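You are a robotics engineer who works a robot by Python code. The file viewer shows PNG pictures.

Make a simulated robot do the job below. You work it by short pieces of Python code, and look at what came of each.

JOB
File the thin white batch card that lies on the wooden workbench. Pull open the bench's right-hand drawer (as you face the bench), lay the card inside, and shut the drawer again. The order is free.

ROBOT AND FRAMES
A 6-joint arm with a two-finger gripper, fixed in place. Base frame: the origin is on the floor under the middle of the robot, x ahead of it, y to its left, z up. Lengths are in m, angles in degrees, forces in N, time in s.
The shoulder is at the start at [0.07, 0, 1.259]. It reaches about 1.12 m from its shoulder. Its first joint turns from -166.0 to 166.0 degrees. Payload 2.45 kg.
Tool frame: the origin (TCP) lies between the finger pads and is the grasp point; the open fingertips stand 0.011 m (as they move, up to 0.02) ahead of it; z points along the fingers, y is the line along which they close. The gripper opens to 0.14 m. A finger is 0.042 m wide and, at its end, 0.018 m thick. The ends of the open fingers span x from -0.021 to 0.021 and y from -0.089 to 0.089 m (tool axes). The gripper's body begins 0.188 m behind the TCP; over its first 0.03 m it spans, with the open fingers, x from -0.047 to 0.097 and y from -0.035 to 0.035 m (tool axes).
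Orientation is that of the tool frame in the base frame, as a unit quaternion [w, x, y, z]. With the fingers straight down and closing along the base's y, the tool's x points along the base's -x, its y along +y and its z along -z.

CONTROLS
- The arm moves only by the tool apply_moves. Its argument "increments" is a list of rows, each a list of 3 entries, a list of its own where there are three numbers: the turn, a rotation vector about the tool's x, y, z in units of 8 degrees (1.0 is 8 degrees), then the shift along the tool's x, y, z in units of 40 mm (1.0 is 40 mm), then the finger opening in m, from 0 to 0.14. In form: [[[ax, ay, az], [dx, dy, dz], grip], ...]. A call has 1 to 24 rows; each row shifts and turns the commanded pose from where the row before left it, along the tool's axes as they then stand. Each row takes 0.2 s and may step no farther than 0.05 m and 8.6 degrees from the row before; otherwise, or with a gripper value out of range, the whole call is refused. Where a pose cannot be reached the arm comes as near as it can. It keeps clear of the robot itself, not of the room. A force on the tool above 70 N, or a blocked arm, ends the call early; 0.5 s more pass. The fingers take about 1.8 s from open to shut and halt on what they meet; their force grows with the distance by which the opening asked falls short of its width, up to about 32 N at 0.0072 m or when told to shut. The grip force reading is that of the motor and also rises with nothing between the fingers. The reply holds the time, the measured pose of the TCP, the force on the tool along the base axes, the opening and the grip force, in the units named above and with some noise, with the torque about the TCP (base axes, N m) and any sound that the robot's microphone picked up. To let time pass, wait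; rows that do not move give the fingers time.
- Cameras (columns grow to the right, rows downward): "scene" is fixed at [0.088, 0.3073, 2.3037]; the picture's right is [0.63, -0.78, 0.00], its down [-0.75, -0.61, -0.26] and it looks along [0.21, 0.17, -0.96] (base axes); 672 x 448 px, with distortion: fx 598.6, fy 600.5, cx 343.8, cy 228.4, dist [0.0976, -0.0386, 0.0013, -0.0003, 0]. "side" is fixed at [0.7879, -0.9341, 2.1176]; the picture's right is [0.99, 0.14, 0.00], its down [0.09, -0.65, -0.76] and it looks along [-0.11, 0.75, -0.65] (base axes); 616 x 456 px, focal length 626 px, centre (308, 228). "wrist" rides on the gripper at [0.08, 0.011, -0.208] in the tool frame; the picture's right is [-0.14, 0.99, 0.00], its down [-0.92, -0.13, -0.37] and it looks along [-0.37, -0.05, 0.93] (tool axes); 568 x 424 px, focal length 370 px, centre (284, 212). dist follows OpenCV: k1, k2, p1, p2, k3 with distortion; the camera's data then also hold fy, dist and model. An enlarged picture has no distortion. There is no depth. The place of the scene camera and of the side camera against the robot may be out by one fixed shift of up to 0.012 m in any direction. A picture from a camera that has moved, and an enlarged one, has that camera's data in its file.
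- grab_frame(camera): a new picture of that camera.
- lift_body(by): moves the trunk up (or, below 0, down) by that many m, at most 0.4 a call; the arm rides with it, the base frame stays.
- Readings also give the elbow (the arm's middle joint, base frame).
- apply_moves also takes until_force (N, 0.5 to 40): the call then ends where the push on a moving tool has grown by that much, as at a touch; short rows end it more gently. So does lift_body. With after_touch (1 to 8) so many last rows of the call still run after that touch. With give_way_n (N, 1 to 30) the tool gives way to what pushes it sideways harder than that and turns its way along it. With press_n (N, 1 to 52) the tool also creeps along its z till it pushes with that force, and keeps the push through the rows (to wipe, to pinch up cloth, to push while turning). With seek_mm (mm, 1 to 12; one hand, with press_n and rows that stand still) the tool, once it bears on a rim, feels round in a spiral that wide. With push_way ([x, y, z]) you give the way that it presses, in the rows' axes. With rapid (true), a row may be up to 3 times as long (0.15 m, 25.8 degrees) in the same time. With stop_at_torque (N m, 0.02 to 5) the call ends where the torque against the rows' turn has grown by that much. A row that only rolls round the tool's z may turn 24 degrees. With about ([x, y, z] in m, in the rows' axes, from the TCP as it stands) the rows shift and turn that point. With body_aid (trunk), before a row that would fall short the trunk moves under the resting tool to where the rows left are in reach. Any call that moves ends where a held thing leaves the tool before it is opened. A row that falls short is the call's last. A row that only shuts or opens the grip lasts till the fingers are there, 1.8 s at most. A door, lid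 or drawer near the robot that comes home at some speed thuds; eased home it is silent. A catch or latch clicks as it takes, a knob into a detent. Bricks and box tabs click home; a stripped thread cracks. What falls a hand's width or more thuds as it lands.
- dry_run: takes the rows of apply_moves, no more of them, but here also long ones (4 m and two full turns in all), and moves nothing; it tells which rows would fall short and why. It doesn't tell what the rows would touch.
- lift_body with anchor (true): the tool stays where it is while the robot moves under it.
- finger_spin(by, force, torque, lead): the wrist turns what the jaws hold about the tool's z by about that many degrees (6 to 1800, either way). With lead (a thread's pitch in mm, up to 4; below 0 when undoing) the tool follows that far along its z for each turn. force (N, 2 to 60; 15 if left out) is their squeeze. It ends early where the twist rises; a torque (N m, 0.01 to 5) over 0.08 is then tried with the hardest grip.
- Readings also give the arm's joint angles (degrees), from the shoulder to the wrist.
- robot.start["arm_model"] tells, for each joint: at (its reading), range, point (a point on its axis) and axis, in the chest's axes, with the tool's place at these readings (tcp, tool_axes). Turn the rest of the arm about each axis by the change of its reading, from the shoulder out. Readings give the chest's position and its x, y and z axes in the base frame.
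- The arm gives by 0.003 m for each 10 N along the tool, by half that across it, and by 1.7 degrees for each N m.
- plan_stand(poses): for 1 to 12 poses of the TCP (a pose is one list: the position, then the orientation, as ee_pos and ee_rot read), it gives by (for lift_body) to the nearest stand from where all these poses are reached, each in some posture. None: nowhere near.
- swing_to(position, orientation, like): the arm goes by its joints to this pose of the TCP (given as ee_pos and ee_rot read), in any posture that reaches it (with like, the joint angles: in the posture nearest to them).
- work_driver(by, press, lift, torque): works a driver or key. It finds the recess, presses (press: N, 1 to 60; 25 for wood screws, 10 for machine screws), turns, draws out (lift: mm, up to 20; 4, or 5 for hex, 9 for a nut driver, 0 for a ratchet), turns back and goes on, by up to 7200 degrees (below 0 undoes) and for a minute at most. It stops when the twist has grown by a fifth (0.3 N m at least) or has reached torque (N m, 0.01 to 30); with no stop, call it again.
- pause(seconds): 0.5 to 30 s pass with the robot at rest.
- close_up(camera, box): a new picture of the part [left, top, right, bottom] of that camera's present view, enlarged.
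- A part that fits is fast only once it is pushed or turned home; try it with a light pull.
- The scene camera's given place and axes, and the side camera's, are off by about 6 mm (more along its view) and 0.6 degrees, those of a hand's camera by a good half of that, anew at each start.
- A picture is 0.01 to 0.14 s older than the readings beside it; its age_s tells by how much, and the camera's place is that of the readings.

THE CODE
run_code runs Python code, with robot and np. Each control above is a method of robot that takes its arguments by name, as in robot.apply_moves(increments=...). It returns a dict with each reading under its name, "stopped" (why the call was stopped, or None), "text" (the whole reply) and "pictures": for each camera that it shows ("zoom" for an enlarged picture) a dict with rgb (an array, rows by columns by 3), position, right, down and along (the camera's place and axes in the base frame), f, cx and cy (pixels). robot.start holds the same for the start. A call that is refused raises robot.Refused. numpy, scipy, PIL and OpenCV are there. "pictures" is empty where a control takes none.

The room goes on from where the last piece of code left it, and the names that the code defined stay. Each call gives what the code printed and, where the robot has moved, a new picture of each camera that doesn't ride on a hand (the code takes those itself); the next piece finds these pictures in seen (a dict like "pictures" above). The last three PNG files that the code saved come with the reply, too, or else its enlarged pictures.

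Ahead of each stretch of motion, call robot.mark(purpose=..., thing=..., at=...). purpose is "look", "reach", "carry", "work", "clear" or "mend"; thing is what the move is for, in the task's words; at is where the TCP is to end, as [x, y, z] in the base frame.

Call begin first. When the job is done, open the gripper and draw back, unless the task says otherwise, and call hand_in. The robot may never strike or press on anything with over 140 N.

Request:
begin()

```text
The code runs in /workdir/runs/start0.
time_s: 0.0
ee_pos: [0.4581, 0.334, 1.1318]
ee_rot: [0.0, 0.001, 1.0, 0.0]
contact_force: [0.1, -0.3, -0.3]
ft_torque: [-0.02, 0.0, 0.01]
gripper_width: 0.14
grasp_force: 0.1
joint angles: [-40.8, 19.0, 0.0, 105.8, 0.0, 55.2, 40.8]
elbow: [0.1996, 0.1119, 1.6392]
trunk travel left (down, up): [-0.069, 0.161]
chest position: [0.0391, -0.0009, 1.2588]
chest axes: [[1.0, -0.0002, 0.0], [0.0002, 1.0, 0.0], [0.0, 0.0, 1.0]]
at 0 s; pictures: scene, side
```

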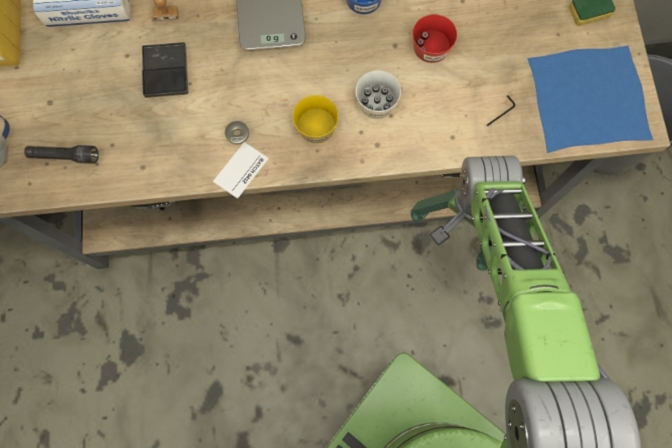

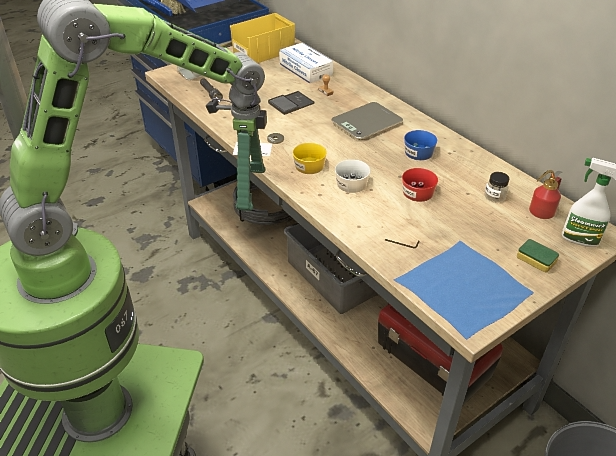

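```python
import json
from PIL import Image
s=robot.start
print({k:v for k,v in s.items() if k!='pictures' and k!='text'})
for k,p in s['pictures'].items():
    print(k,{a:b for a,b in p.items() if a!='rgb'})
w=robot.grab_frame(camera='wrist')
Image.fromarray(w['pictures']['wrist']['rgb']).save('w0.png')
z1=robot.close_up(camera='scene',box=[130,110,340,250])
Image.fromarray(z1['pictures']['zoom']['rgb']).save('z1.png')
z2=robot.close_up(camera='side',box=[160,90,460,350])
Image.fromarray(z2['pictures']['zoom']['rgb']).save('z2.png')
print({a:b for a,b in z2['pictures']['zoom'].items() if a!='rgb'})
```

```text
{'stopped': None, 'time_s': 0.0, 'ee_pos': [0.4581, 0.334, 1.1318], 'ee_rot': [0.0, 0.001, 1.0, 0.0], 'contact_force': [0.1, -0.3, -0.3], 'ft_torque': [-0.02, 0.0, 0.01], 'gripper_width': 0.14, 'grasp_force': 0.1, 'joint angles': [-40.8, 19.0, 0.0, 105.8, 0.0, 55.2, 40.8], 'elbow': [0.1996, 0.1119, 1.6392], 'trunk travel left (down, up)': [-0.069, 0.161], 'chest position': [0.0391, -0.0009, 1.2588], 'chest axes': [[1.0, -0.0002, 0.0], [0.0002, 1.0, 0.0], [0.0, 0.0, 1.0]], 'arm_model': {'at': [-40.77, 19.04, 0.0, 105.76, 0.0, 55.2, 40.78], 'range': [[-164.0, 164.0], [-84.0, 118.0], [0.0, 0.0], [2.0, 147.0], [-164.0, 164.0], [-115.0, 115.0], [-172.0, 172.0]], 'point': [[0.03, 0.0, -0.175], [0.03, 0.0, 0.0], [0.0608, 0.0266, 0.118], [0.1614, 0.1133, 0.3802], [0.2552, 0.1941, 0.3429], [0.4176, 0.3342, 0.1939], [0.4176, 0.3342, 0.1239]], 'axis': [[0.0, 0.0, -1.0], [-0.653, 0.7574, 0.0], [0.0, 0.0, 0.0], [-0.653, 0.7574, 0.0], [0.622, 0.5362, -0.5706], [-0.653, 0.7573, -0.0001], [0.0001, 0.0, -1.0]], 'slides': [False, False, False, False, False, False, False], 'tcp': [0.4176, 0.3342, -0.1261], 'tool_axes': [[-1.0, 0.0001, -0.0001], [0.0001, 1.0, 0.0], [0.0001, 0.0, -1.0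]]}}
scene {'position': array([0.088 , 0.3073, 2.3037]), 'right': array([ 0.6275, -0.7786,  0.    ]), 'down': array([-0.7508, -0.6051, -0.2649]), 'along': array([ 0.2062,  0.1662, -0.9643]), 'f': 598.6, 'cx': 343.8, 'cy': 228.4, 'fy': 600.5, 'dist': array([ 0.0976, -0.0386,  0.0013, -0.0003,  0.    ]), 'model': 'radial', 'age_s': 0.035}
wrist {'position': array([0.3773, 0.3468, 1.3396]), 'right': array([1.375e-01, 9.905e-01, 9.000e-04]), 'down': array([ 0.9206, -0.1281,  0.3689]), 'along': array([ 0.3654, -0.0499, -0.9295]), 'f': 370.1, 'cx': 284.0, 'cy': 212.0, 'age_s': 0.021}
side {'position': array([ 0.7879, -0.9341,  2.1176]), 'right': array([0.9899, 0.1418, 0.    ]), 'down': array([ 0.0927, -0.6474, -0.7565]), 'along': array([-0.1073,  0.7488, -0.654 ]), 'f': 626.4, 'cx': 308.0, 'cy': 228.0, 'age_s': 0.021}
{'position': array([ 0.7879, -0.9341,  2.1176]), 'right': array([0.9899, 0.1418, 0.    ]), 'down': array([ 0.0927, -0.6474, -0.7565]), 'along': array([-0.1073,  0.7488, -0.654 ]), 'f': 1098.7, 'cx': 304.5, 'cy': 242.0, 'age_s': 0.021}
at 0 s; pictures: w0.png, z1.png, z2.png
```

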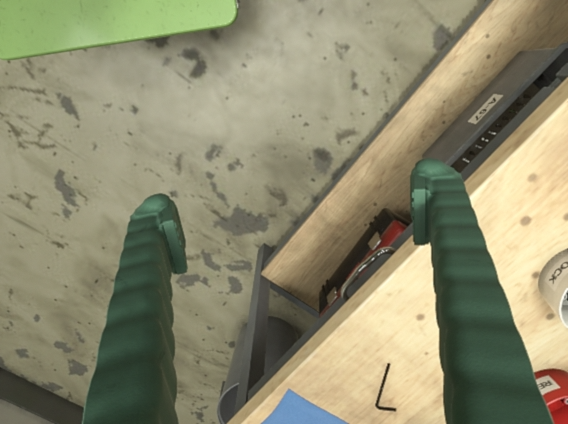

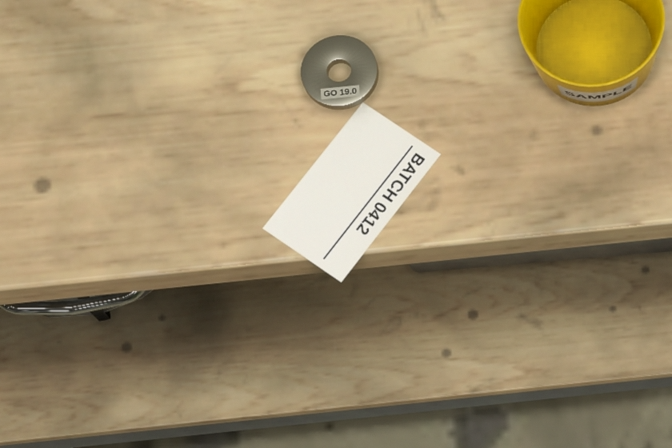

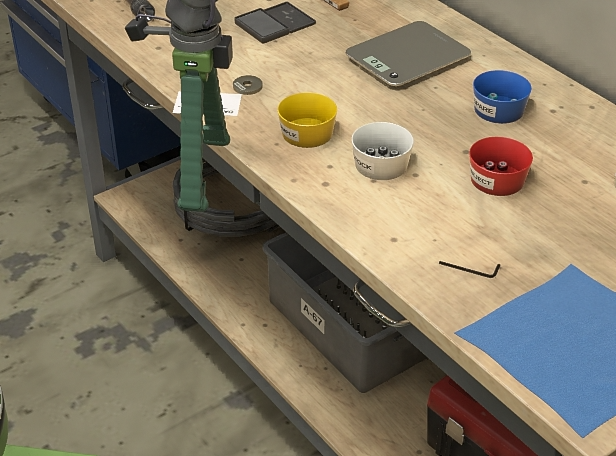

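```python
import cv2
from scipy.spatial.transform import Rotation as R
np.set_printoptions(precision=4,suppress=True)
def ray(p,u,v):
    if 'dist' in p and p.get('dist') is not None:
        K=np.array([[p['f'],0,p['cx']],[0,p.get('fy',p['f']),p['cy']],[0,0,1]])
        x,y=cv2.undistortPoints(np.array([[[u,v]]],float),K,np.array(p['dist']))[0,0]
    else:
        x=(u-p['cx'])/p['f'];y=(v-p['cy'])/p.get('fy',p['f'])
    d=np.array(p['right'])*x+np.array(p['down'])*y+np.array(p['along'])
    return np.array(p['position'],float),d/np.linalg.norm(d)
def onz(p,u,v,z):
    o,d=ray(p,u,v);return o+d*(z-o[2])/d[2]
def proj(p,P):
    q=np.array(P)-np.array(p['position'])
    x=q@p['right']/(q@p['along']);y=q@p['down']/(q@p['along'])
    if 'dist' in p:
        k1,k2,p1,p2,k3=p['dist'];r2=x*x+y*y;g=1+k1*r2+k2*r2*r2+k3*r2**3
        x,y=x*g+2*p1*x*y+p2*(r2+2*x*x),y*g+p1*(r2+2*y*y)+2*p2*x*y
    return np.array([p['cx']+p['f']*x,p['cy']+p.get('fy',p['f'])*y])
def tri(*obs):
    A=np.zeros((3,3));b=np.zeros(3);rs=[ray(*o) for o in obs]
    for o,d in rs:
        M=np.eye(3)-np.outer(d,d);A+=M;b+=M@o
    P=np.linalg.solve(A,b)
    return P,[float(np.linalg.norm(np.cross(P-o,d))) for o,d in rs]
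def zoom(cam,box,name,scale=1):
    r=robot.close_up(camera=cam,box=box);p=r['pictures']['zoom']
    im=Image.fromarray(p['rgb'])
    if scale!=1: im=im.resize((int(im.width*scale),int(im.height*scale)),Image.BICUBIC)
    im.save(name);return p
W0=w['pictures']['wrist'];SC=s['pictures']['scene'];SD=s['pictures']['side'];Z1=z1['pictures']['zoom'];Z2=z2['pictures']['zoom']
Za=zoom('side',[300,220,403,296],'za.png')
Zb=zoom('wrist',[310,215,430,305],'zb.png')
Zc=zoom('side',[190,110,293,186],'zc.png')
```

```text
at 0 s; pictures: za.png, zb.png, zc.png
```

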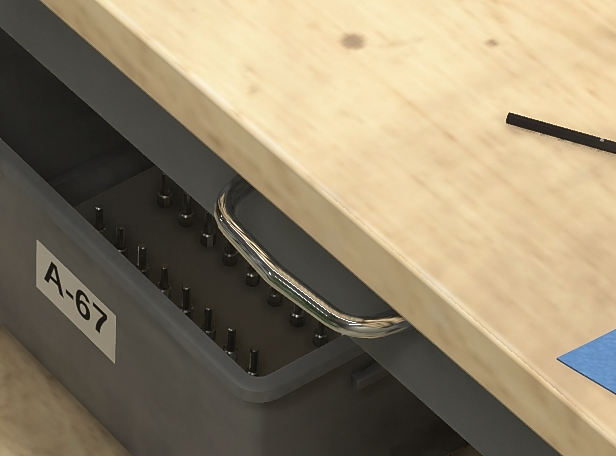

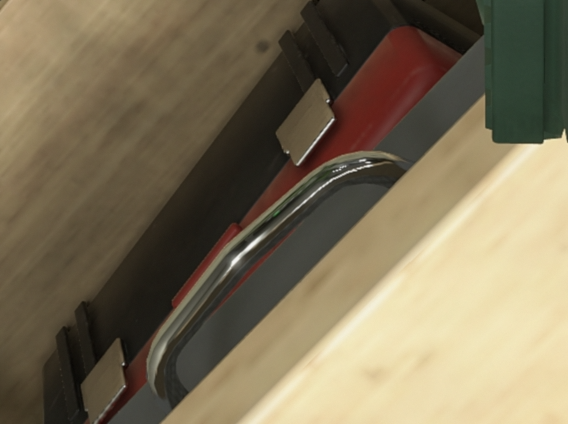

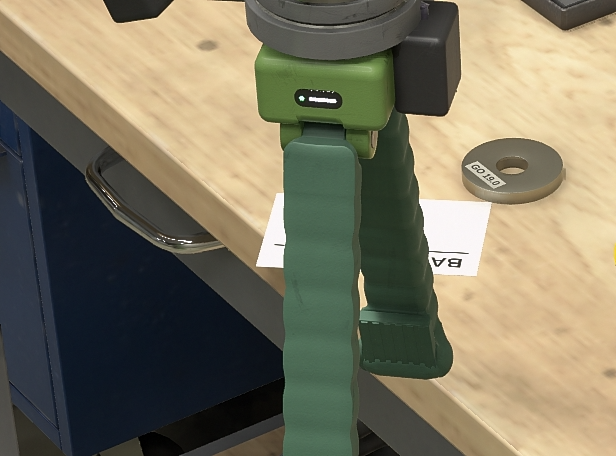

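```python
Zd=zoom('scene',[190,115,302,205],'zd.png')
Ze=zoom('scene',[470,30,672,180],'ze.png')
Zf=zoom('side',[370,225,560,375],'zf.png')
```

```text
at 0 s; pictures: zd.png, ze.png, zf.png
```

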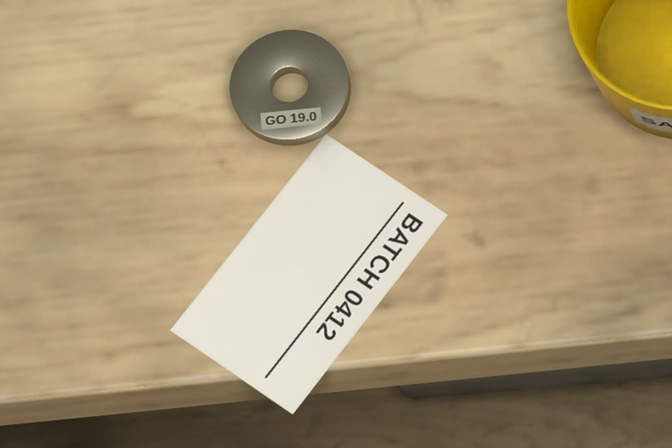

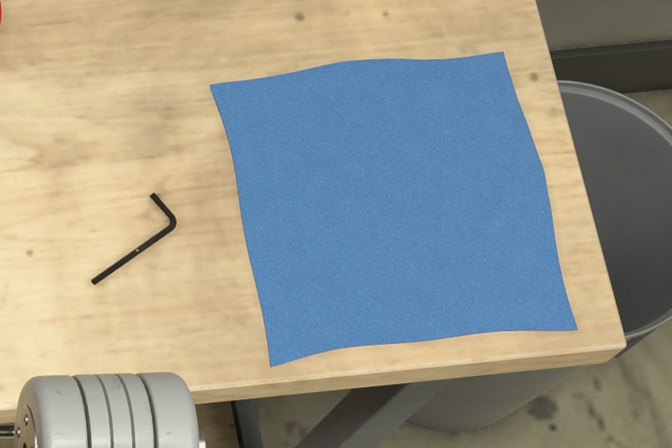

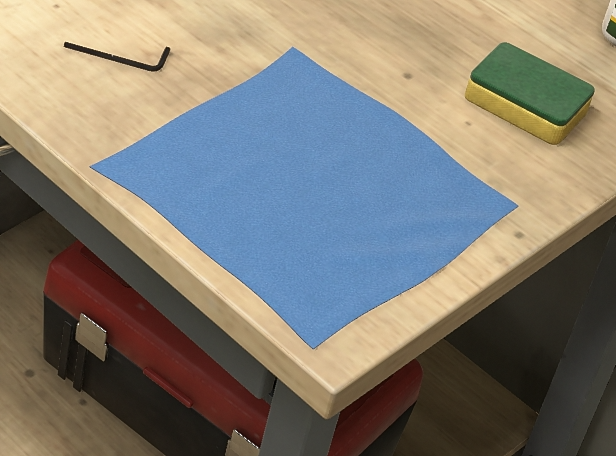

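```python
Zg=zoom('wrist',[260,320,400,424],'zg.png')
pairs={'cloth_fl':((Ze,271,366),(Zf,90,167)),'cloth_bl':((Ze,210,85),(Zf,293,46.5)),'cloth_br':((Ze,503,52),(Zf,518,206)),'cloth_fr':((Ze,577,330),(Zf,314,348.5)),
'key_end':((Ze,93,283),(Zf,65,45)),'key_s':((Ze,153,195),(Zf,167,48)),'bench_corner':((Ze,625,345),(Zf,333,393)),
'cardA':((Zd,327,134),(Zc,491,202)),'cardB':((Zd,448,215),(Zc,476.5,275.5)),'cardC':((Zd,293.5,414),(Zc,256,266)),'cardD':((Zd,170,330),(Zc,277,193)),'ring':((Zd,289,84),(Zc,512,164))}
for k,v in pairs.items(): print(k,*tri(*v))
print('hmid',tri((Za,272,275),(Zb,237,255)))
```

```text
cloth_fl [0.8501 0.2759 0.9064] [0.0032869803263273684, 0.003286980326327205]
cloth_bl [1.0344 0.4629 0.9074] [0.002948770015923441, 0.0029487700159234456]
cloth_br [1.2211 0.2825 0.9059] [0.0038579845851213204, 0.003857984585121399]
cloth_fr [1.0368 0.0959 0.9066] [0.002952145243678866, 0.002952145243678652]
key_end [0.8193 0.4341 0.907 ] [0.0024580947666905744, 0.002458094766690747]
key_s [0.9156 0.441  0.9098] [0.0029930104542388526, 0.0029930104542390257]
bench_corner [1.0515 0.0568 0.9028] [0.004205329324761819, 0.004205329324762313]
cardA [0.4027 0.8813 0.9081] [0.0020522099527785945, 0.0020522099527787046]
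cardB [0.4082 0.8059 0.9076] [0.001749753672666551, 0.001749753672666609]
cardC [0.2818 0.7965 0.9081] [0.0016187877005430652, 0.0016187877005431662]
cardD [0.2762 0.873  0.9077] [0.001637187870033352, 0.001637187870033175]
ring [0.4097 0.9111 0.9158] [0.001696570146309254, 0.0016965701463091127]
hmid (array([0.7097, 0.4287, 0.7931]), [0.0032490823726364693, 0.0032490823726364455])
at 0 s; pictures: zg.png
```

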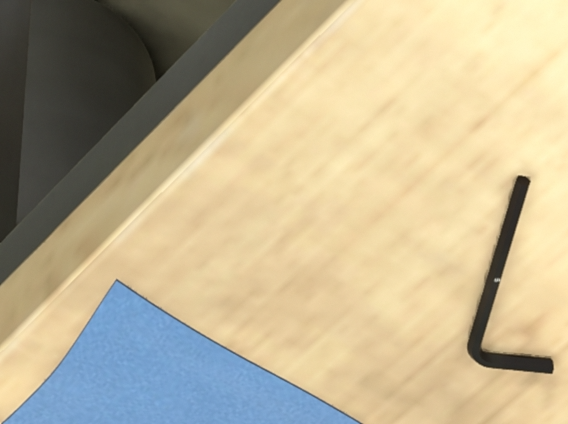

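```python
for k,o in {'cloth_fl':(Zg,117,280),'key_end':(Zg,524,178),'key_s':(Zg,552,366)}.items():
    print(k,'sc+w',*tri(pairs[k][0],o)); print(k,'sd+w',*tri(pairs[k][1],o)); print(k,'all',*tri(*pairs[k],o)); print('  w on z',onz(*o,0.907),onz(*o,0.90))
H=0.906
print('edge scene')
E=[onz(Zd,0,404,H),onz(Zd,672,339,H),onz(Zd,400,365,H),onz(Ze,200,388,H),onz(Ze,620,346,H)]
for e in E: print(e)
print('edge side')
E2=[onz(Za,88,0,H),onz(Za,616,432,H),onz(Zf,0,108,H),onz(Zf,330,391,H),onz(Zc,0,22,H),onz(Zc,500,430,H)]
for e in E2: print(e)
print('edge wrist')
E3=[onz(Zg,358,0,H),onz(Zg,0,348,H),onz(Zb,243,424,H),onz(Zb,525,150,H)]
for e in E3: print(e)
for EE in (E,E2,E3):
    A=np.array(EE)[:,:2];c=A.mean(0);u,sv,vt=np.linalg.svd(A-c);n=vt[1]*np.sign(vt[1][0]);print(np.degrees(np.arctan2(n[1],n[0])),c@n,(A-c)@n)
```

```text
cloth_fl sc+w [0.8712 0.2816 0.8765] [0.005171196953908324, 0.0051711969539081715]
cloth_fl sd+w [0.8496 0.2876 0.895 ] [0.002737603602199254, 0.002737603602199176]
cloth_fl all [0.8517 0.2827 0.8987] [0.007807661420800908, 0.004083434678113621, 0.006733754286005259]
  w on z [0.8402 0.2905 0.907 ] [0.8476 0.2896 0.9   ]
key_end sc+w [0.8265 0.4428 0.8942] [0.00684828279504458, 0.00684828279504444]
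key_end sd+w [0.8189 0.447  0.8965] [0.002523486911900242, 0.0025234869118999355]
key_end all [0.8198 0.4411 0.9011] [0.007291490945167401, 0.0028444417872157575, 0.007010726246007554]
  w on z [0.8114 0.4464 0.907 ] [0.8184 0.448  0.9   ]
key_s sc+w [0.9266 0.4506 0.8938] [0.007037921836275765, 0.007037921836275853]
key_s sd+w [0.9156 0.4544 0.8985] [0.0024749760238316986, 0.0024749760238316895]
key_s all [0.9167 0.4485 0.9029] [0.00795863386000515, 0.0031930944817648486, 0.007207498108470891]
  w on z [0.9084 0.4541 0.907 ] [0.917  0.4558 0.9   ]
edge scene
[0.197  0.9136 0.906 ]
[0.4299 0.6785 0.906 ]
[0.3354 0.7741 0.906 ]
[0.8007 0.3119 0.906 ]
[1.0506 0.0613 0.906 ]
edge side
[0.6038 0.4929 0.906 ]
[0.8746 0.2322 0.906 ]
[0.7626 0.3378 0.906 ]
[1.0448 0.0526 0.906 ]
[0.0581 1.0399 0.906 ]
[0.4466 0.6635 0.906 ]
edge wrist
[0.7236 0.3915 0.906 ]
[0.8699 0.2403 0.906 ]
[0.7015 0.4115 0.906 ]
[0.6211 0.4947 0.906 ]
45.09511106867063 0.7853146310784153 [ 0.0009 -0.0013 -0.0002  0.0008 -0.0002]
44.99598484980827 0.7789257628229476 [-0.0034  0.0037 -0.0008 -0.0029 -0.0026  0.0061]
44.37072803846875 0.7900148967207807 [ 0.001  -0.0001 -0.0008 -0.    ]
at 0 s; pictures: none, as the robot has not moved
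```

```python
from scipy.spatial.transform import Slerp
from scipy.optimize import least_squares
TH=np.radians(45.0)
def frame(th):
    global NN,AA,ZZ
    NN=np.array([np.cos(th),np.sin(th),0]);AA=np.array([np.sin(th),-np.cos(th),0]);ZZ=np.array([0,0,1.])
frame(TH)
def B(a,d,z): return AA*a+NN*d+ZZ*z
def adz(P): P=np.array(P);return np.array([P@AA,P@NN,P[2]])
def q2R(q): return R.from_quat([q[1],q[2],q[3],q[0]])
def R2q(r): q=r.as_quat();return [float(q[3]),float(q[0]),float(q[1]),float(q[2])]
def ori(pitch,yaw=0,roll=0):
    p=np.radians(pitch);h=R.from_rotvec(ZZ*np.radians(yaw)).apply(NN)
    z=h*np.cos(p)-ZZ*np.sin(p);y=h*np.sin(p)+ZZ*np.cos(p);x=np.cross(y,z)
    return R.from_matrix(np.c_[x,y,z])*R.from_rotvec([0,0,np.radians(roll)])
def rows_from(p0,r0,poses):
    rows=[];p=np.array(p0,float);r=r0
    for P,Q,g in poses:
        rows.append([(np.degrees((r.inv()*Q).as_rotvec())/8).tolist(),(r.inv().apply(np.array(P)-p)/0.04).tolist(),float(g)]);p=np.array(P);r=Q
    return rows
def ease(n):
    t=np.arange(1,n+1)/n;return 0.5-0.5*np.cos(np.pi*t)
def bez(pts,t):
    pts=[np.array(p,float) for p in pts]
    while len(pts)>1: pts=[(1-t)*a+t*b for a,b in zip(pts[:-1],pts[1:])]
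    return pts[0]
def path(pts,r0,r1,g,n):
    sl=Slerp([0,1],R.concatenate([r0,r1]))
    return [(bez(pts,t),sl(min(t,1.0)),g) for t in ease(n)]
def chk(rows): return max(np.linalg.norm(r[0])*8 for r in rows),max(np.linalg.norm(r[1])*0.04 for r in rows),len(rows)
AM=s['arm_model']
def fk(q,chest):
    pts=[np.array(p,float) for p in AM['point']]+[np.array(AM['tcp'])];ax=[np.array(a,float) for a in AM['axis']]
    Rt=R.from_matrix(np.array(AM['tool_axes']).T)
    for i in range(7):
        if np.linalg.norm(ax[i])<0.5: continue
        r=R.from_rotvec(ax[i]/np.linalg.norm(ax[i])*np.radians(q[i]-AM['at'][i]))
        for j in range(i+1,8): pts[j]=pts[i]+r.apply(pts[j]-pts[i])
        for j in range(i+1,7): ax[j]=r.apply(ax[j])
        Rt=r*Rt
    return [p+np.array(chest) for p in pts],Rt
def ik(P,Q,q0,chest):
    idx=[0,1,3,4,5,6]
    def f(x):
        q=np.zeros(7);q[idx]=x;pts,Rt=fk(q,chest);return np.r_[pts[-1]-P,0.3*(Q.inv()*Rt).as_rotvec()]
    r=least_squares(f,np.array(q0)[idx]);q=np.zeros(7);q[idx]=r.x;return q,np.linalg.norm(r.fun)
def show(r):
    global last
    last=r
    print('t',r['time_s'],'stop',r['stopped'],'adz',adz(r['ee_pos']),'F(adz)',adz(r['contact_force']),'T',r['ft_torque'],'w',r['gripper_width'],'gf',r['grasp_force'],'q',r['joint angles'],'chest',r['chest position'])
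last=s
p0=np.array(s['ee_pos']);r0=q2R(s['ee_rot'])
Hm=B(0.2,0.805,0.79)
for pitch in (15,25,35):
    Q=ori(pitch);zt=Q.apply([0,0,1])
    poses=[(Hm-0.11*zt,Q,0.05),(Hm,Q,0.05)]+[(Hm-NN*x,Q,0.05) for x in (0.1,0.2,0.25,0.3,0.35)]
    print(pitch,robot.dry_run(increments=rows_from(p0,r0,poses))['text'])
    q=s['joint angles']
    for P,Q,g in poses:
        q,e=ik(P,Q,q,s['chest position']);print('  ',np.round(q,1),round(e,4),fk(q,s['chest position'])[0][5])
print('left handle',adz(tri((Zc,128,215),(Z1,70,312))[0]))
for k in ('cardA','cardB','cardC','cardD','bench_corner'): print(k,adz(tri(*pairs[k])[0]))
```

```text
15 would fall short: row 7 (row 7: the arm would meet the robot's body; short by 0.008 m and 0.0 degrees; the last pose is in reach with the trunk moved by 0.1 m; with body_aid the robot looks for a place from which the rows are in reach)
   [-21.2  80.9   0.  111.6 -23.  -86.5  85. ] 0.0 [0.417  0.1341 0.9013]
   [-26.4  85.    0.   92.8 -18.8 -73.   90.7] 0.0 [0.4921 0.2092 0.8728]
   [-21.6  84.8   0.  107.  -22.6 -85.8  85.4] 0.0 [0.4214 0.1385 0.8728]
   [-13.7  87.5   0.  117.8 -30.3 -96.8  77.1] 0.0 [0.3507 0.0678 0.8728]
   [  -7.7   89.7    0.   121.9  -36.5 -100.6   71.1] 0.0 [0.3153 0.0324 0.8728]
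   [   0.5   92.4    0.   125.3  -44.8 -102.    63.5] 0.0 [ 0.28   -0.0029  0.8728]
   [ 12.   95.1   0.  127.7 -55.3 -99.6  54.7] 0.0 [ 0.2446 -0.0383  0.8728]
25 every row is in reach
   [-22.7  70.8   0.  116.5 -21.2 -71.8  87.1] 0.0 [0.4351 0.1522 0.9717]
   [-27.1  78.3   0.   96.5 -18.7 -60.   91.9] 0.0 [0.5056 0.2227 0.9252]
   [-22.7  77.3   0.  111.3 -21.1 -73.   86.6] 0.0 [0.4349 0.152  0.9252]
   [-15.6  79.5   0.  123.  -26.6 -84.9  79.1] 0.0 [0.3642 0.0813 0.9252]
   [-10.2  81.7   0.  127.7 -31.1 -89.8  73.8] 0.0 [0.3288 0.0459 0.9252]
   [ -2.9  84.4   0.  131.6 -37.5 -93.   66.8] 0.0 [0.2935 0.0106 0.9252]
   [  7.2  87.4   0.  134.5 -45.8 -93.3  58.1] 0.0 [ 0.2581 -0.0248  0.9252]
35 every row is in reach
   [-24.6  61.8   0.  117.3 -20.6 -54.2  90.4] 0.0 [0.4616 0.1787 1.0366]
   [-28.1  72.7   0.   97.  -19.6 -45.2  94.2] 0.0 [0.5253 0.2424 0.9735]
   [-24.1  70.6   0.  112.9 -20.1 -58.2  88.6] 0.0 [0.4546 0.1717 0.9735]
   [-17.9  71.6   0.  125.8 -23.2 -70.8  81.7] 0.0 [0.3839 0.101  0.9735]
   [-13.4  73.3   0.  131.1 -26.2 -76.5  77.1] 0.0 [0.3485 0.0656 0.9735]
   [ -7.3  75.9   0.  135.7 -30.4 -81.4  71.1] 0.0 [0.3132 0.0303 0.9735]
   [  1.1  78.9   0.  139.5 -36.4 -84.4  63.3] 0.0 [ 0.2778 -0.0051  0.9735]
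left handle [-0.6015  0.8009  0.8009]
cardA [-0.3384  0.908   0.9081]
cardB [-0.2812  0.8585  0.9076]
cardC [-0.364   0.7625  0.9081]
cardD [-0.422   0.8126  0.9077]
bench_corner [0.7034 0.7836 0.9028]
at 0 s; pictures: scene, side
```

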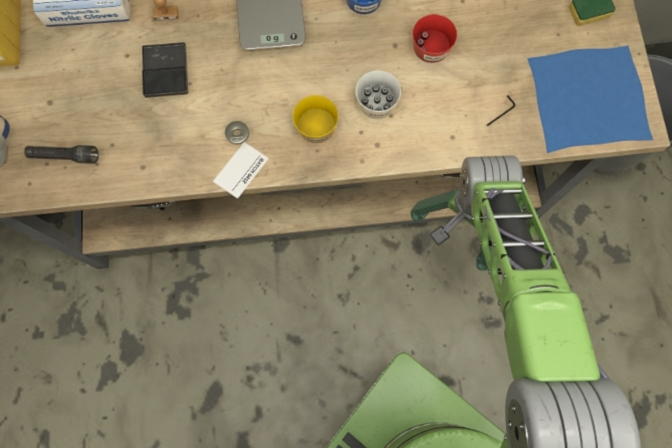

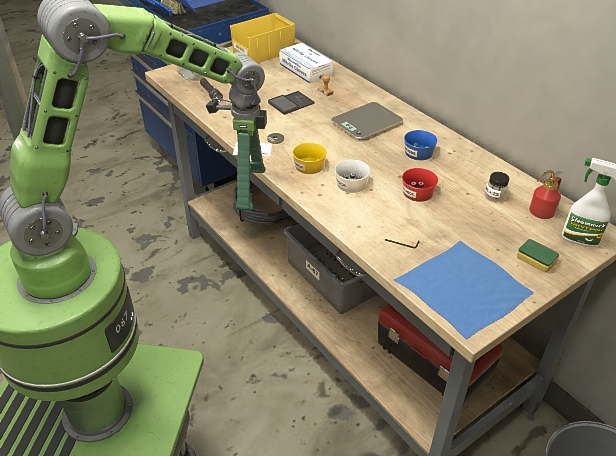

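```python
chest=s['chest position'];q0=np.array(s['joint angles'])
print(fk(q0,chest)[0][-1],p0)
Qh=ori(25);zh=Qh.apply([0,0,1]);Pre=Hm-0.10*zh
q1,e=ik(Pre,Qh,[-22.7,70.8,0,116.5,-21.2,-71.8,87.1],chest)
def jpath(q0,q1,g,n,p0,chest,mid=None):
    off=np.array(p0)-fk(q0,chest)[0][-1];out=[]
    for t in ease(n):
        q=bez([q0]+(mid or [])+[q1],t)
        pts,Rt=fk(q,chest);out.append((pts[-1]+off*(1-t),Rt,g))
    return out
poses=jpath(q0,q1,0.05,17,p0,chest)
for P,Q,g in poses: print(adz(P),adz(Q.apply([0,0,1])))
rows=rows_from(p0,r0,poses);print(chk(rows));print(robot.dry_run(increments=rows)['text'])
```

```text
[0.4563 0.3333 1.1328] [0.4581 0.334  1.1318]
[0.0902 0.5642 1.1274] [ 0.0033  0.0094 -0.9999]
[0.0975 0.5762 1.1144] [ 0.0128  0.0372 -0.9992]
[0.1092 0.5948 1.0938] [ 0.0277  0.0823 -0.9962]
[0.1245 0.6183 1.0669] [ 0.0463  0.1428 -0.9887]
[0.1423 0.6443 1.0354] [ 0.066   0.2162 -0.9741]
[0.1607 0.6705 1.0015] [ 0.0833  0.2993 -0.9505]
[0.1777 0.6946 0.9671] [ 0.0947  0.3884 -0.9166]
[0.1918 0.7145 0.9344] [ 0.0977  0.4793 -0.8722]
[0.2017 0.7289 0.9052] [ 0.0917  0.5676 -0.8182]
[0.2073 0.7374 0.8808] [ 0.078   0.6494 -0.7564]
[0.2091 0.7402 0.8618] [ 0.06    0.7214 -0.6899]
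[0.2083 0.7382 0.8485] [ 0.0413  0.7817 -0.6223]
[0.2062 0.7331 0.84  ] [ 0.0251  0.8292 -0.5583]
[0.2038 0.7265 0.8353] [ 0.013   0.8644 -0.5026]
[0.2017 0.7203 0.8332] [ 0.0053  0.8883 -0.4593]
[0.2004 0.7159 0.8324] [ 0.0012  0.9019 -0.432 ]
[0.2    0.7144 0.8323] [ 0.      0.9063 -0.4226]
(np.float64(7.21005011037375), np.float64(0.04666036795950993), 17)
every row is in reach
at 0 s; pictures: scene, side
```

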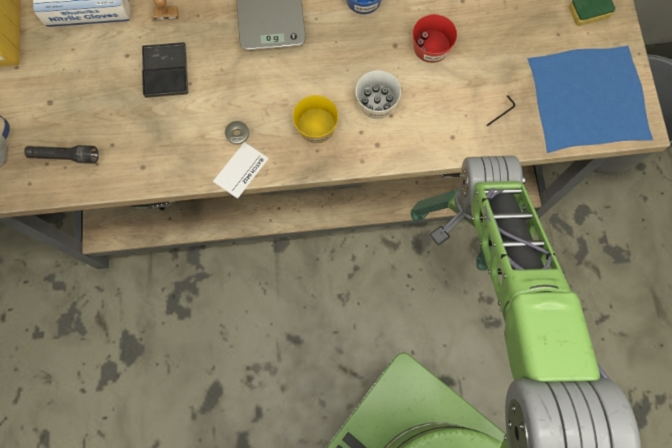

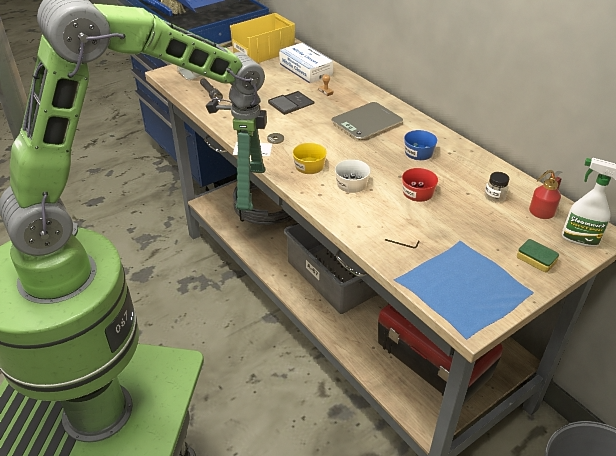

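```python
def hpath(q0,q1,pts,g,n,chest):
    off=np.array(pts[0])-fk(q0,chest)[0][-1];out=[];qs=[]
    for t in ease(n):
        q=(1-t)*np.array(q0)+t*np.array(q1);P=bez(pts,t)
        def f(x):
            qq=q.copy();qq[[0,1,3]]=x;return fk(qq,chest)[0][-1]+off*(1-t)-P
        q[[0,1,3]]=least_squares(f,q[[0,1,3]]).x
        out.append((P,fk(q,chest)[1],g));qs.append(q)
    return out,qs
poses,qs=hpath(q0,q1,[p0,B(0.18,0.63,0.89),Pre],0.05,17,chest)
for (P,Q,g),q in zip(poses,qs): print(adz(P),adz(Q.apply([0,0,1])),np.round(q,1))
rows=rows_from(p0,r0,poses);print(chk(rows));d=robot.dry_run(increments=rows)['text'];print(d)
def wrist(name):
    p=robot.grab_frame(camera='wrist')['pictures']['wrist'];Image.fromarray(p['rgb']).save(name);return p
if d.startswith('every') and chk(rows)[0]<8.5 and chk(rows)[1]<0.05:
    robot.mark(purpose='reach',thing='right-hand drawer handle',at=Hm.tolist())
    show(robot.apply_moves(increments=rows))
    W1=wrist('w1.png');L1=last
```

```text
[0.0893 0.5613 1.1277] [ 0.0032  0.0076 -1.    ] [-40.7  19.1   0.  106.3  -0.2  54.1  41.2]
[0.0939 0.5648 1.1157] [ 0.012   0.03   -0.9995] [-40.5  19.6   0.  107.7  -0.7  50.9  42.4]
[0.1012 0.5707 1.0966] [ 0.0254  0.0666 -0.9975] [-40.1  20.4   0.  109.9  -1.6  45.8  44.3]
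[0.1106 0.5786 1.0718] [ 0.0412  0.1165 -0.9923] [-39.5  21.8   0.  112.6  -2.7  38.8  46.9]
[0.1216 0.5884 1.043 ] [ 0.0564  0.178  -0.9824] [-38.7  23.8   0.  115.6  -4.1  30.2  50.1]
[0.1333 0.6    1.0119] [ 0.0679  0.2495 -0.966 ] [-37.5  26.5   0.  118.5  -5.8  20.3  53.8]
[0.1452 0.6128 0.9804] [ 0.0734  0.3285 -0.9416] [-36.1  30.    0.  121.   -7.6   9.4  57.8]
[0.1566 0.6265 0.9502] [ 0.0718  0.4126 -0.9081] [-34.4  34.3   0.  122.9  -9.5  -2.   62. ]
[0.167  0.6408 0.9226] [ 0.0639  0.4989 -0.8643] [-32.4  39.2   0.  124.1 -11.4 -13.6  66.3]
[0.1759 0.655  0.8985] [ 0.052   0.5841 -0.81  ] [-30.4  44.5   0.  124.4 -13.3 -25.   70.6]
[0.1834 0.6687 0.8784] [ 0.0387  0.6648 -0.746 ] [-28.4  50.1   0.  123.9 -15.1 -35.9  74.6]
[0.1892 0.6814 0.8625] [ 0.0263  0.7373 -0.675 ] [-26.7  55.5   0.  122.6 -16.7 -45.8  78.3]
[0.1935 0.6926 0.8505] [ 0.0162  0.7986 -0.6016] [-25.3  60.6   0.  120.8 -18.2 -54.4  81.5]
[0.1966 0.7018 0.8419] [ 0.0088  0.8465 -0.5322] [-24.3  65.    0.  118.7 -19.3 -61.4  84.1]
[0.1986 0.7087 0.8364] [ 0.0038  0.8802 -0.4746] [-23.7  68.4   0.  116.8 -20.2 -66.5  86. ]
[0.1997 0.7129 0.8333] [ 0.0009  0.8999 -0.4361] [-23.3  70.6   0.  115.4 -20.7 -69.7  87.2]
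[0.2    0.7144 0.8323] [ 0.      0.9063 -0.4226] [-23.2  71.4   0.  114.8 -20.9 -70.8  87.6]
(np.float64(7.527369379053573), np.float64(0.0360023572614161), 17)
every row is in reach
t 4.0 stop None adz [0.2008 0.7139 0.8329] F(adz) [ 0.6364  0.0707 -0.2   ] T [-0.05, 0.01, -0.03] w 0.0499 gf 0.2 q [-23.1, 71.2, 0.0, 115.3, -21.0, -71.2, 87.5] chest [0.039, -0.0008, 1.2589]
at 4 s; pictures: scene, side, w1.png
```

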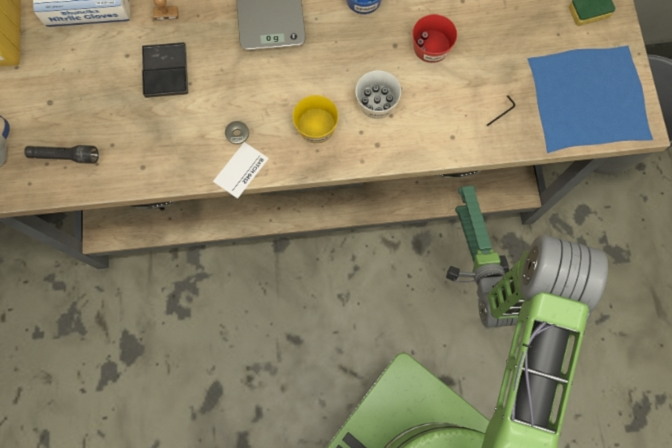

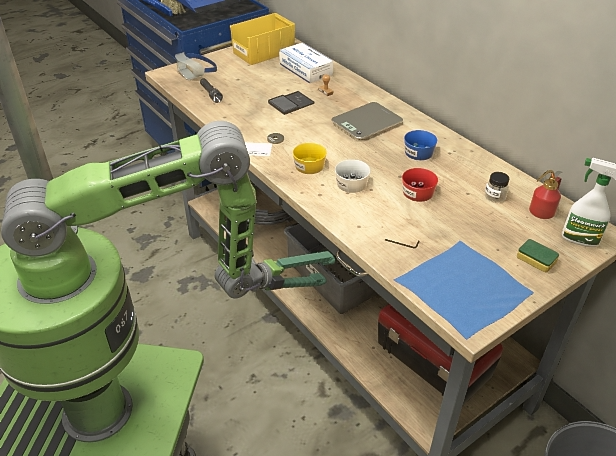

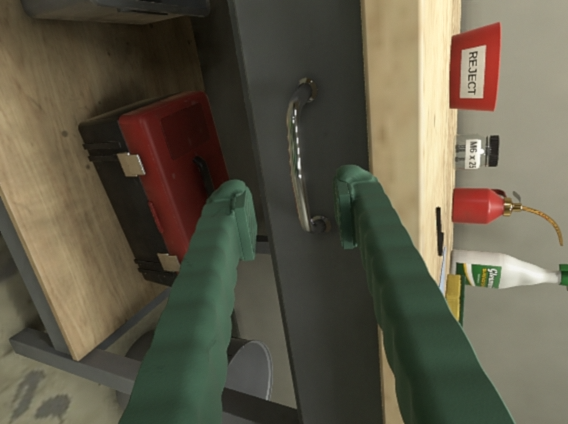

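```python
Zh=zoom('wrist',[190,65,430,245],'zh.png',2)
Zi=zoom('scene',[410,150,522,225],'zi.png')
Zj=zoom('side',[290,220,393,296],'zj.png')
print(adz(W1['position']))
```

```text
[0.1176 0.5294 0.9306]
at 4 s; pictures: zh.png, zi.png, zj.png
```

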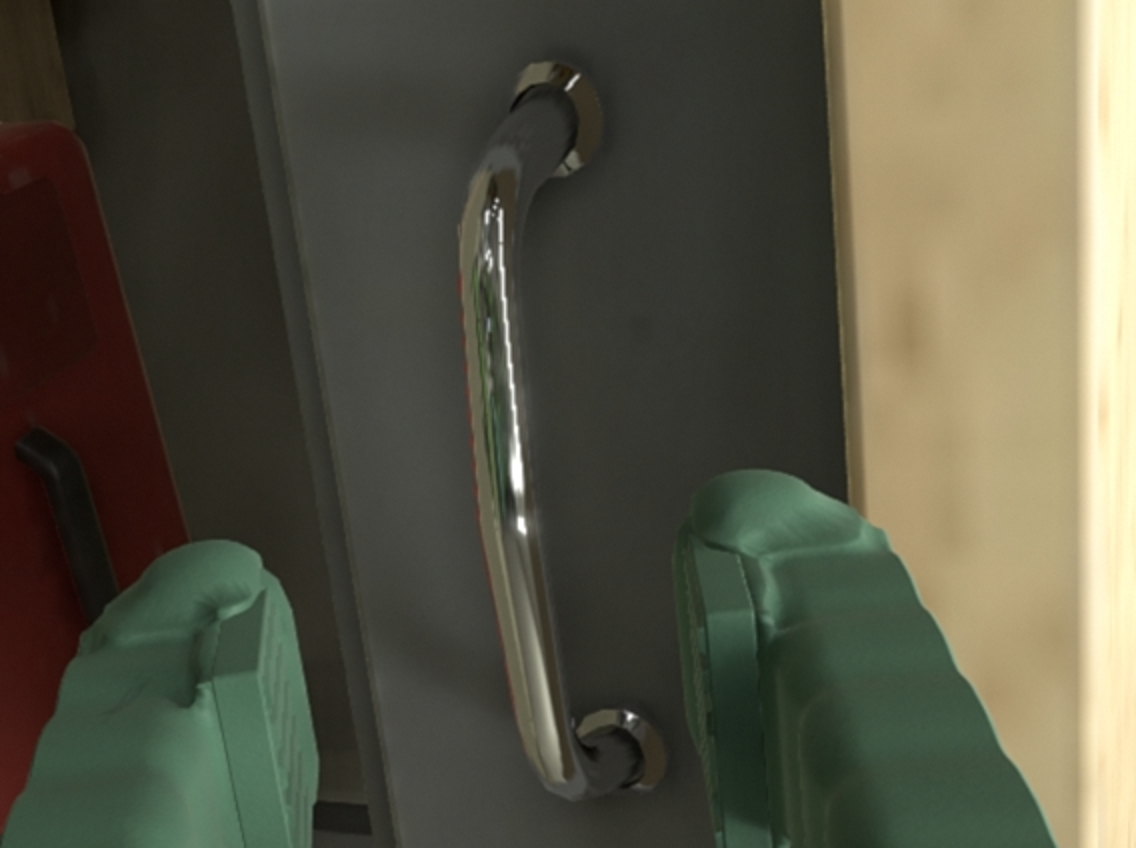

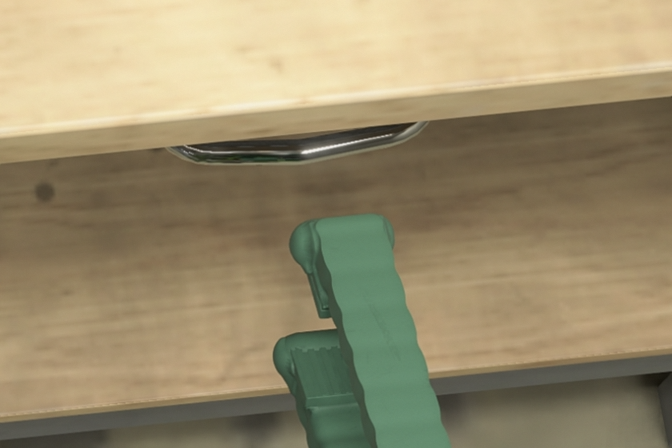

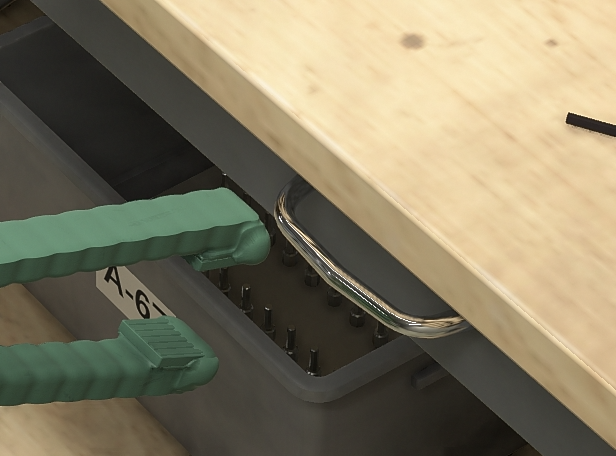

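```python
oh=(Zh,510/2,525/2)
for nm,o in (('w0',(Zb,237,255)),('scene',(Zi,301,151)),('side',(Zj,331,275))):
    P,e=tri(oh,o);print(nm,adz(P),e)
def line_dz(*obs):
    A=[];b=[]
    for o in obs:
        c,d=ray(*o);c=adz(c);d=adz(d);n=np.array([d[2],-d[1]]);n/=np.linalg.norm(n);A.append(n);b.append(n@c[1:])
    return np.linalg.lstsq(np.array(A),np.array(b),rcond=None)[0]
print('top edge',line_dz((Zh,1083/2,424/2),(Zb,384,287)))
print('bottom edge',line_dz((Zh,843/2,424/2),(Zb,322,254)))
def ond(p,u,v,dd):
    o,d=ray(p,u,v);return o+d*(dd-o@NN)/(d@NN)
hz=tri(oh,(Zb,237,255))[0][2]
print('feet',adz(onz(Zh,557/2,119/2,hz)),adz(onz(Zh,621/2,750/2,hz)))
dF=adz(onz(Zh,557/2,119/2,hz))[1]
print('front bottom',adz(ond(Zh,262/2,0,dF)),adz(ond(Zh,398/2,848/2,dF)))
```

```text
w0 [0.2009 0.8032 0.8023] [0.004203048430348884, 0.004203048430348891]
scene [0.2079 0.802  0.8033] [0.0029096620690892095, 0.0029096620690892494]
side [0.2046 0.7961 0.8035] [0.0025716432601336453, 0.0025716432601339077]
top edge [0.791  0.9013]
bottom edge [0.7894 0.8668]
feet [0.1401 0.8476 0.8023] [0.2685 0.8447 0.8023]
front bottom [0.1118 0.8476 0.7433] [0.2987 0.8476 0.7423]
at 4 s; pictures: none, as the robot has not moved
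```

```python
def cur(): return np.array(last['ee_pos']),q2R(last['ee_rot'])
Hm=B(0.203,0.802,0.802)
p,r=cur()
poses=path([p,Hm-0.045*zh,Hm],r,Qh,0.036,7)+[(Hm,Qh,0.0)]
rows=rows_from(p,r,poses);rows[-1]=[[0,0,0],[0,0,0],0.0];print(chk(rows))
robot.mark(purpose='reach',thing='right-hand drawer handle',at=Hm.tolist())
show(robot.apply_moves(increments=rows));print(last['text'])
W2=wrist('w2.png')
```

```text
(np.float64(0.02318662075653383), np.float64(0.020781667862973228), 8)
t 6.8 stop None adz [0.2019 0.8013 0.7994] F(adz) [ 1.2728 -1.9799 -2.8   ] T [0.09, 0.04, -0.15] w 0.008 gf 32.4 q [-26.7, 76.9, 0.0, 98.3, -19.2, -60.4, 92.2] chest [0.0396, -0.0007, 1.2588]
time_s: 6.8
ee_pos: [0.7094, 0.4238, 0.7994]
ee_rot: [0.203, 0.325, 0.779, 0.497]
contact_force: [-0.5, -2.3, -2.8]
ft_torque: [0.09, 0.04, -0.15]
gripper_width: 0.008
grasp_force: 32.4
joint angles: [-26.7, 76.9, 0.0, 98.3, -19.2, -60.4, 92.2]
elbow: [0.4386, 0.1873, 1.3141]
joints allow a turn about the tool's z of: [80.0, -260.0]
trunk travel left (down, up): [-0.069, 0.161]
chest position: [0.0396, -0.0007, 1.2588]
chest axes: [[1.0, 0.0, -0.0005], [0.0, 1.0, -0.0002], [0.0005, 0.0002, 1.0]]
at 7 s; pictures: scene, side, w2.png
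```

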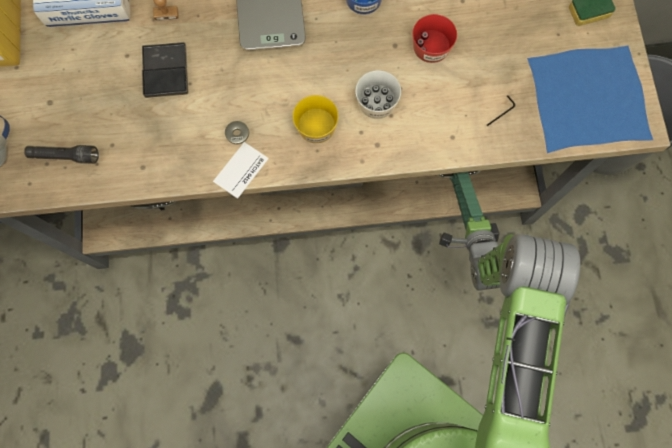

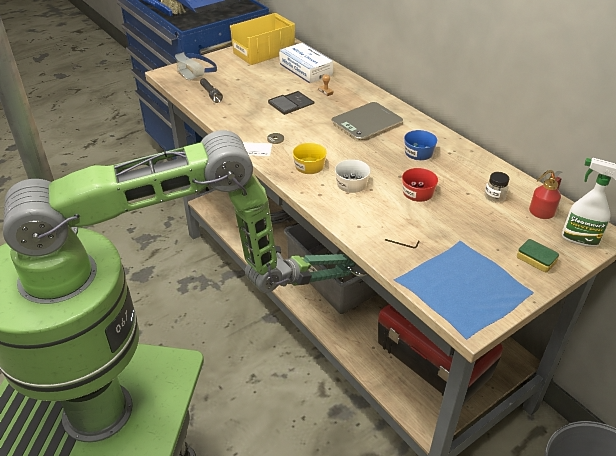

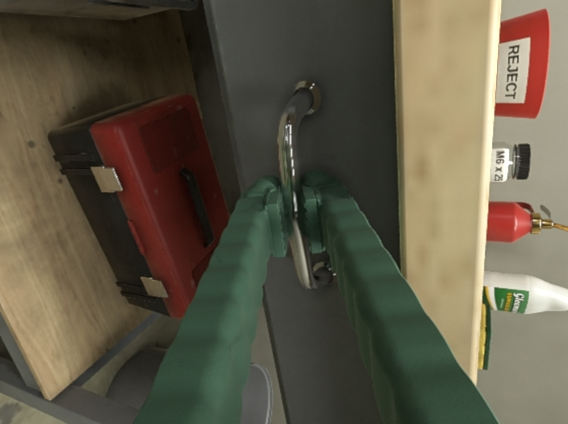

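```python
G0=last
p,r=cur();Pg=p.copy();Rg=r
poses=path([p,p-NN*0.21],r,r,0.0,14)
rows=rows_from(p,r,poses);print(chk(rows))
robot.mark(purpose='work',thing='right-hand drawer',at=(p-NN*0.21).tolist())
show(robot.apply_moves(increments=rows,give_way_n=10));print(last['text'])
W3=wrist('w3.png')
```

```text
(np.float64(7.111936473907614e-15), np.float64(0.023364698065413025), 14)
t 10.0 stop None adz [0.2025 0.5968 0.7998] F(adz) [-4.1012  4.5255 -9.1   ] T [0.09, 0.07, -0.33] w 0.008 gf 31.6 q [-13.9, 79.0, 0.0, 125.0, -28.2, -86.5, 78.3] chest [0.0401, 0.0017, 1.2577]
time_s: 10.0
ee_pos: [0.5652, 0.2788, 0.7998]
ee_rot: [0.205, 0.324, 0.776, 0.501]
contact_force: [0.3, 6.1, -9.1]
ft_torque: [0.09, 0.07, -0.33]
gripper_width: 0.008
grasp_force: 31.6
joint angles: [-13.9, 79.0, 0.0, 125.0, -28.2, -86.5, 78.3]
elbow: [0.4752, 0.0983, 1.2991]
joints allow a turn about the tool's z of: [90.0, -250.0]
trunk travel left (down, up): [-0.069, 0.161]
chest position: [0.0401, 0.0017, 1.2577]
chest axes: [[1.0, 0.0, -0.0007], [0.0, 1.0, -0.0005], [0.0007, 0.0005, 1.0]]
at 10 s; pictures: scene, side, w3.png
```

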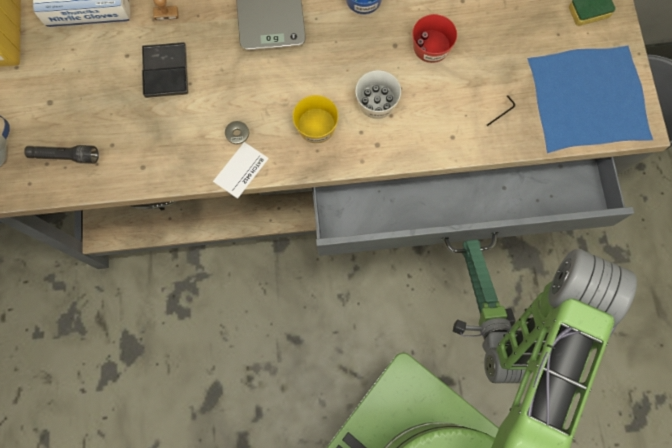

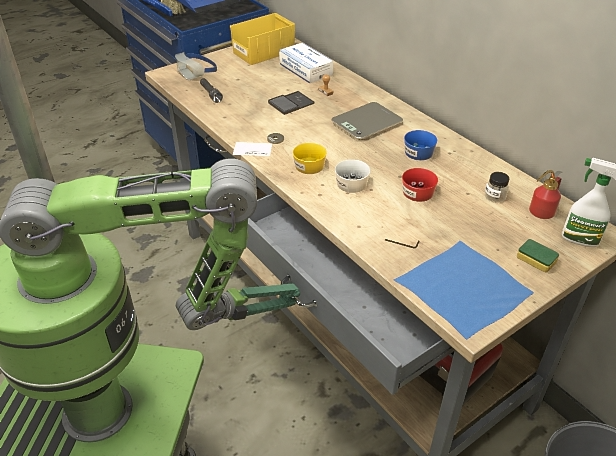

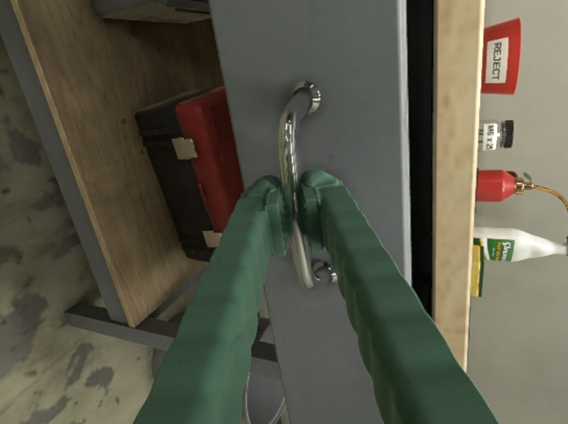

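```python
Zk=zoom('scene',[295,150,415,270],'zk.png')
Zl=zoom('scene',[540,140,660,230],'zl.png')
Zm=zoom('side',[350,300,490,404],'zm.png')
```

```text
at 10 s; pictures: zk.png, zl.png, zm.png
```

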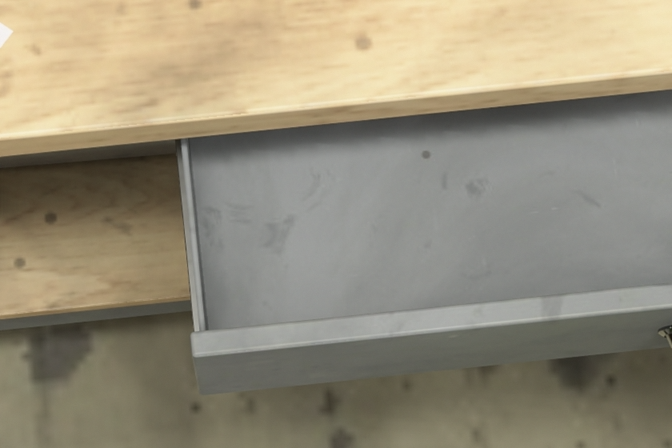

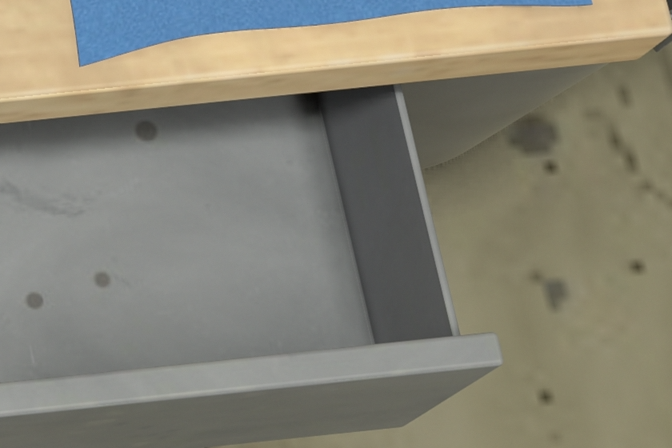

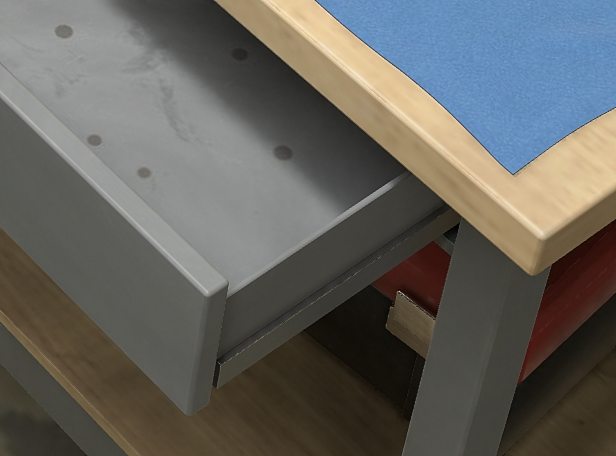

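```python
dp={'spot1':((Zl,146,131),(Zm,283,152.5)),'spot2':((Zl,102,279.5),(Zm,144,172.5)),'spot3':((Zl,34.5,300),(Zm,95,140)),
'front_top_out':((Zl,501,363),(Zm,208,295)),'front_top_in':((Zl,495,334),(Zm,228,282)),'front_bot':((Zl,402,427),(Zm,191,416))}
for k,v in dp.items():
    P,e=tri(*v);print(k,adz(P),e)
print('left front corner',adz(onz(Zk,192,356,0.865)),adz(onz(Zk,191,333,0.865)))
print('side top',adz(ond(Zm,228,293,0.657)))
for z in (0.83,0.84,0.85): print(z,adz(onz(Zm,228,293,z)),adz(onz(Zl,455,335,z)),adz(onz(Zk,199,330,z)),adz(onz(Zk,184,140,z)))
```

```text
spot1 [0.4957 0.8111 0.753 ] [0.003266941359048767, 0.0032669413590490307]
spot2 [0.4549 0.7294 0.7532] [0.003212933619753071, 0.003212933619753168]
spot3 [0.4165 0.722  0.7531] [0.0031077079080564477, 0.003107707908056326]
front_top_out [0.6013 0.6337 0.8614] [0.002934901628172711, 0.0029349016281728984]
front_top_in [0.6017 0.6487 0.8617] [0.003046707474392346, 0.00304670747439258]
front_bot [0.6017 0.6337 0.7455] [0.0021914343564795663, 0.0021914343564797076]
left front corner [-0.1845  0.6365  0.865 ] [-0.1837  0.6521  0.865 ]
side top [0.593  0.657  0.8333]
0.83 [0.5914 0.6589 0.83  ] [0.5994 0.6615 0.83  ] [-0.1788  0.6627  0.83  ] [-0.1761  0.7993  0.83  ]
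0.84 [0.5963 0.653  0.84  ] [0.5943 0.6589 0.84  ] [-0.1786  0.6601  0.84  ] [-0.1759  0.7958  0.84  ]
0.85 [0.6011 0.6471 0.85  ] [0.5892 0.6563 0.85  ] [-0.1784  0.6575  0.85  ] [-0.1758  0.7923  0.85  ]
at 10 s; pictures: none, as the robot has not moved
```

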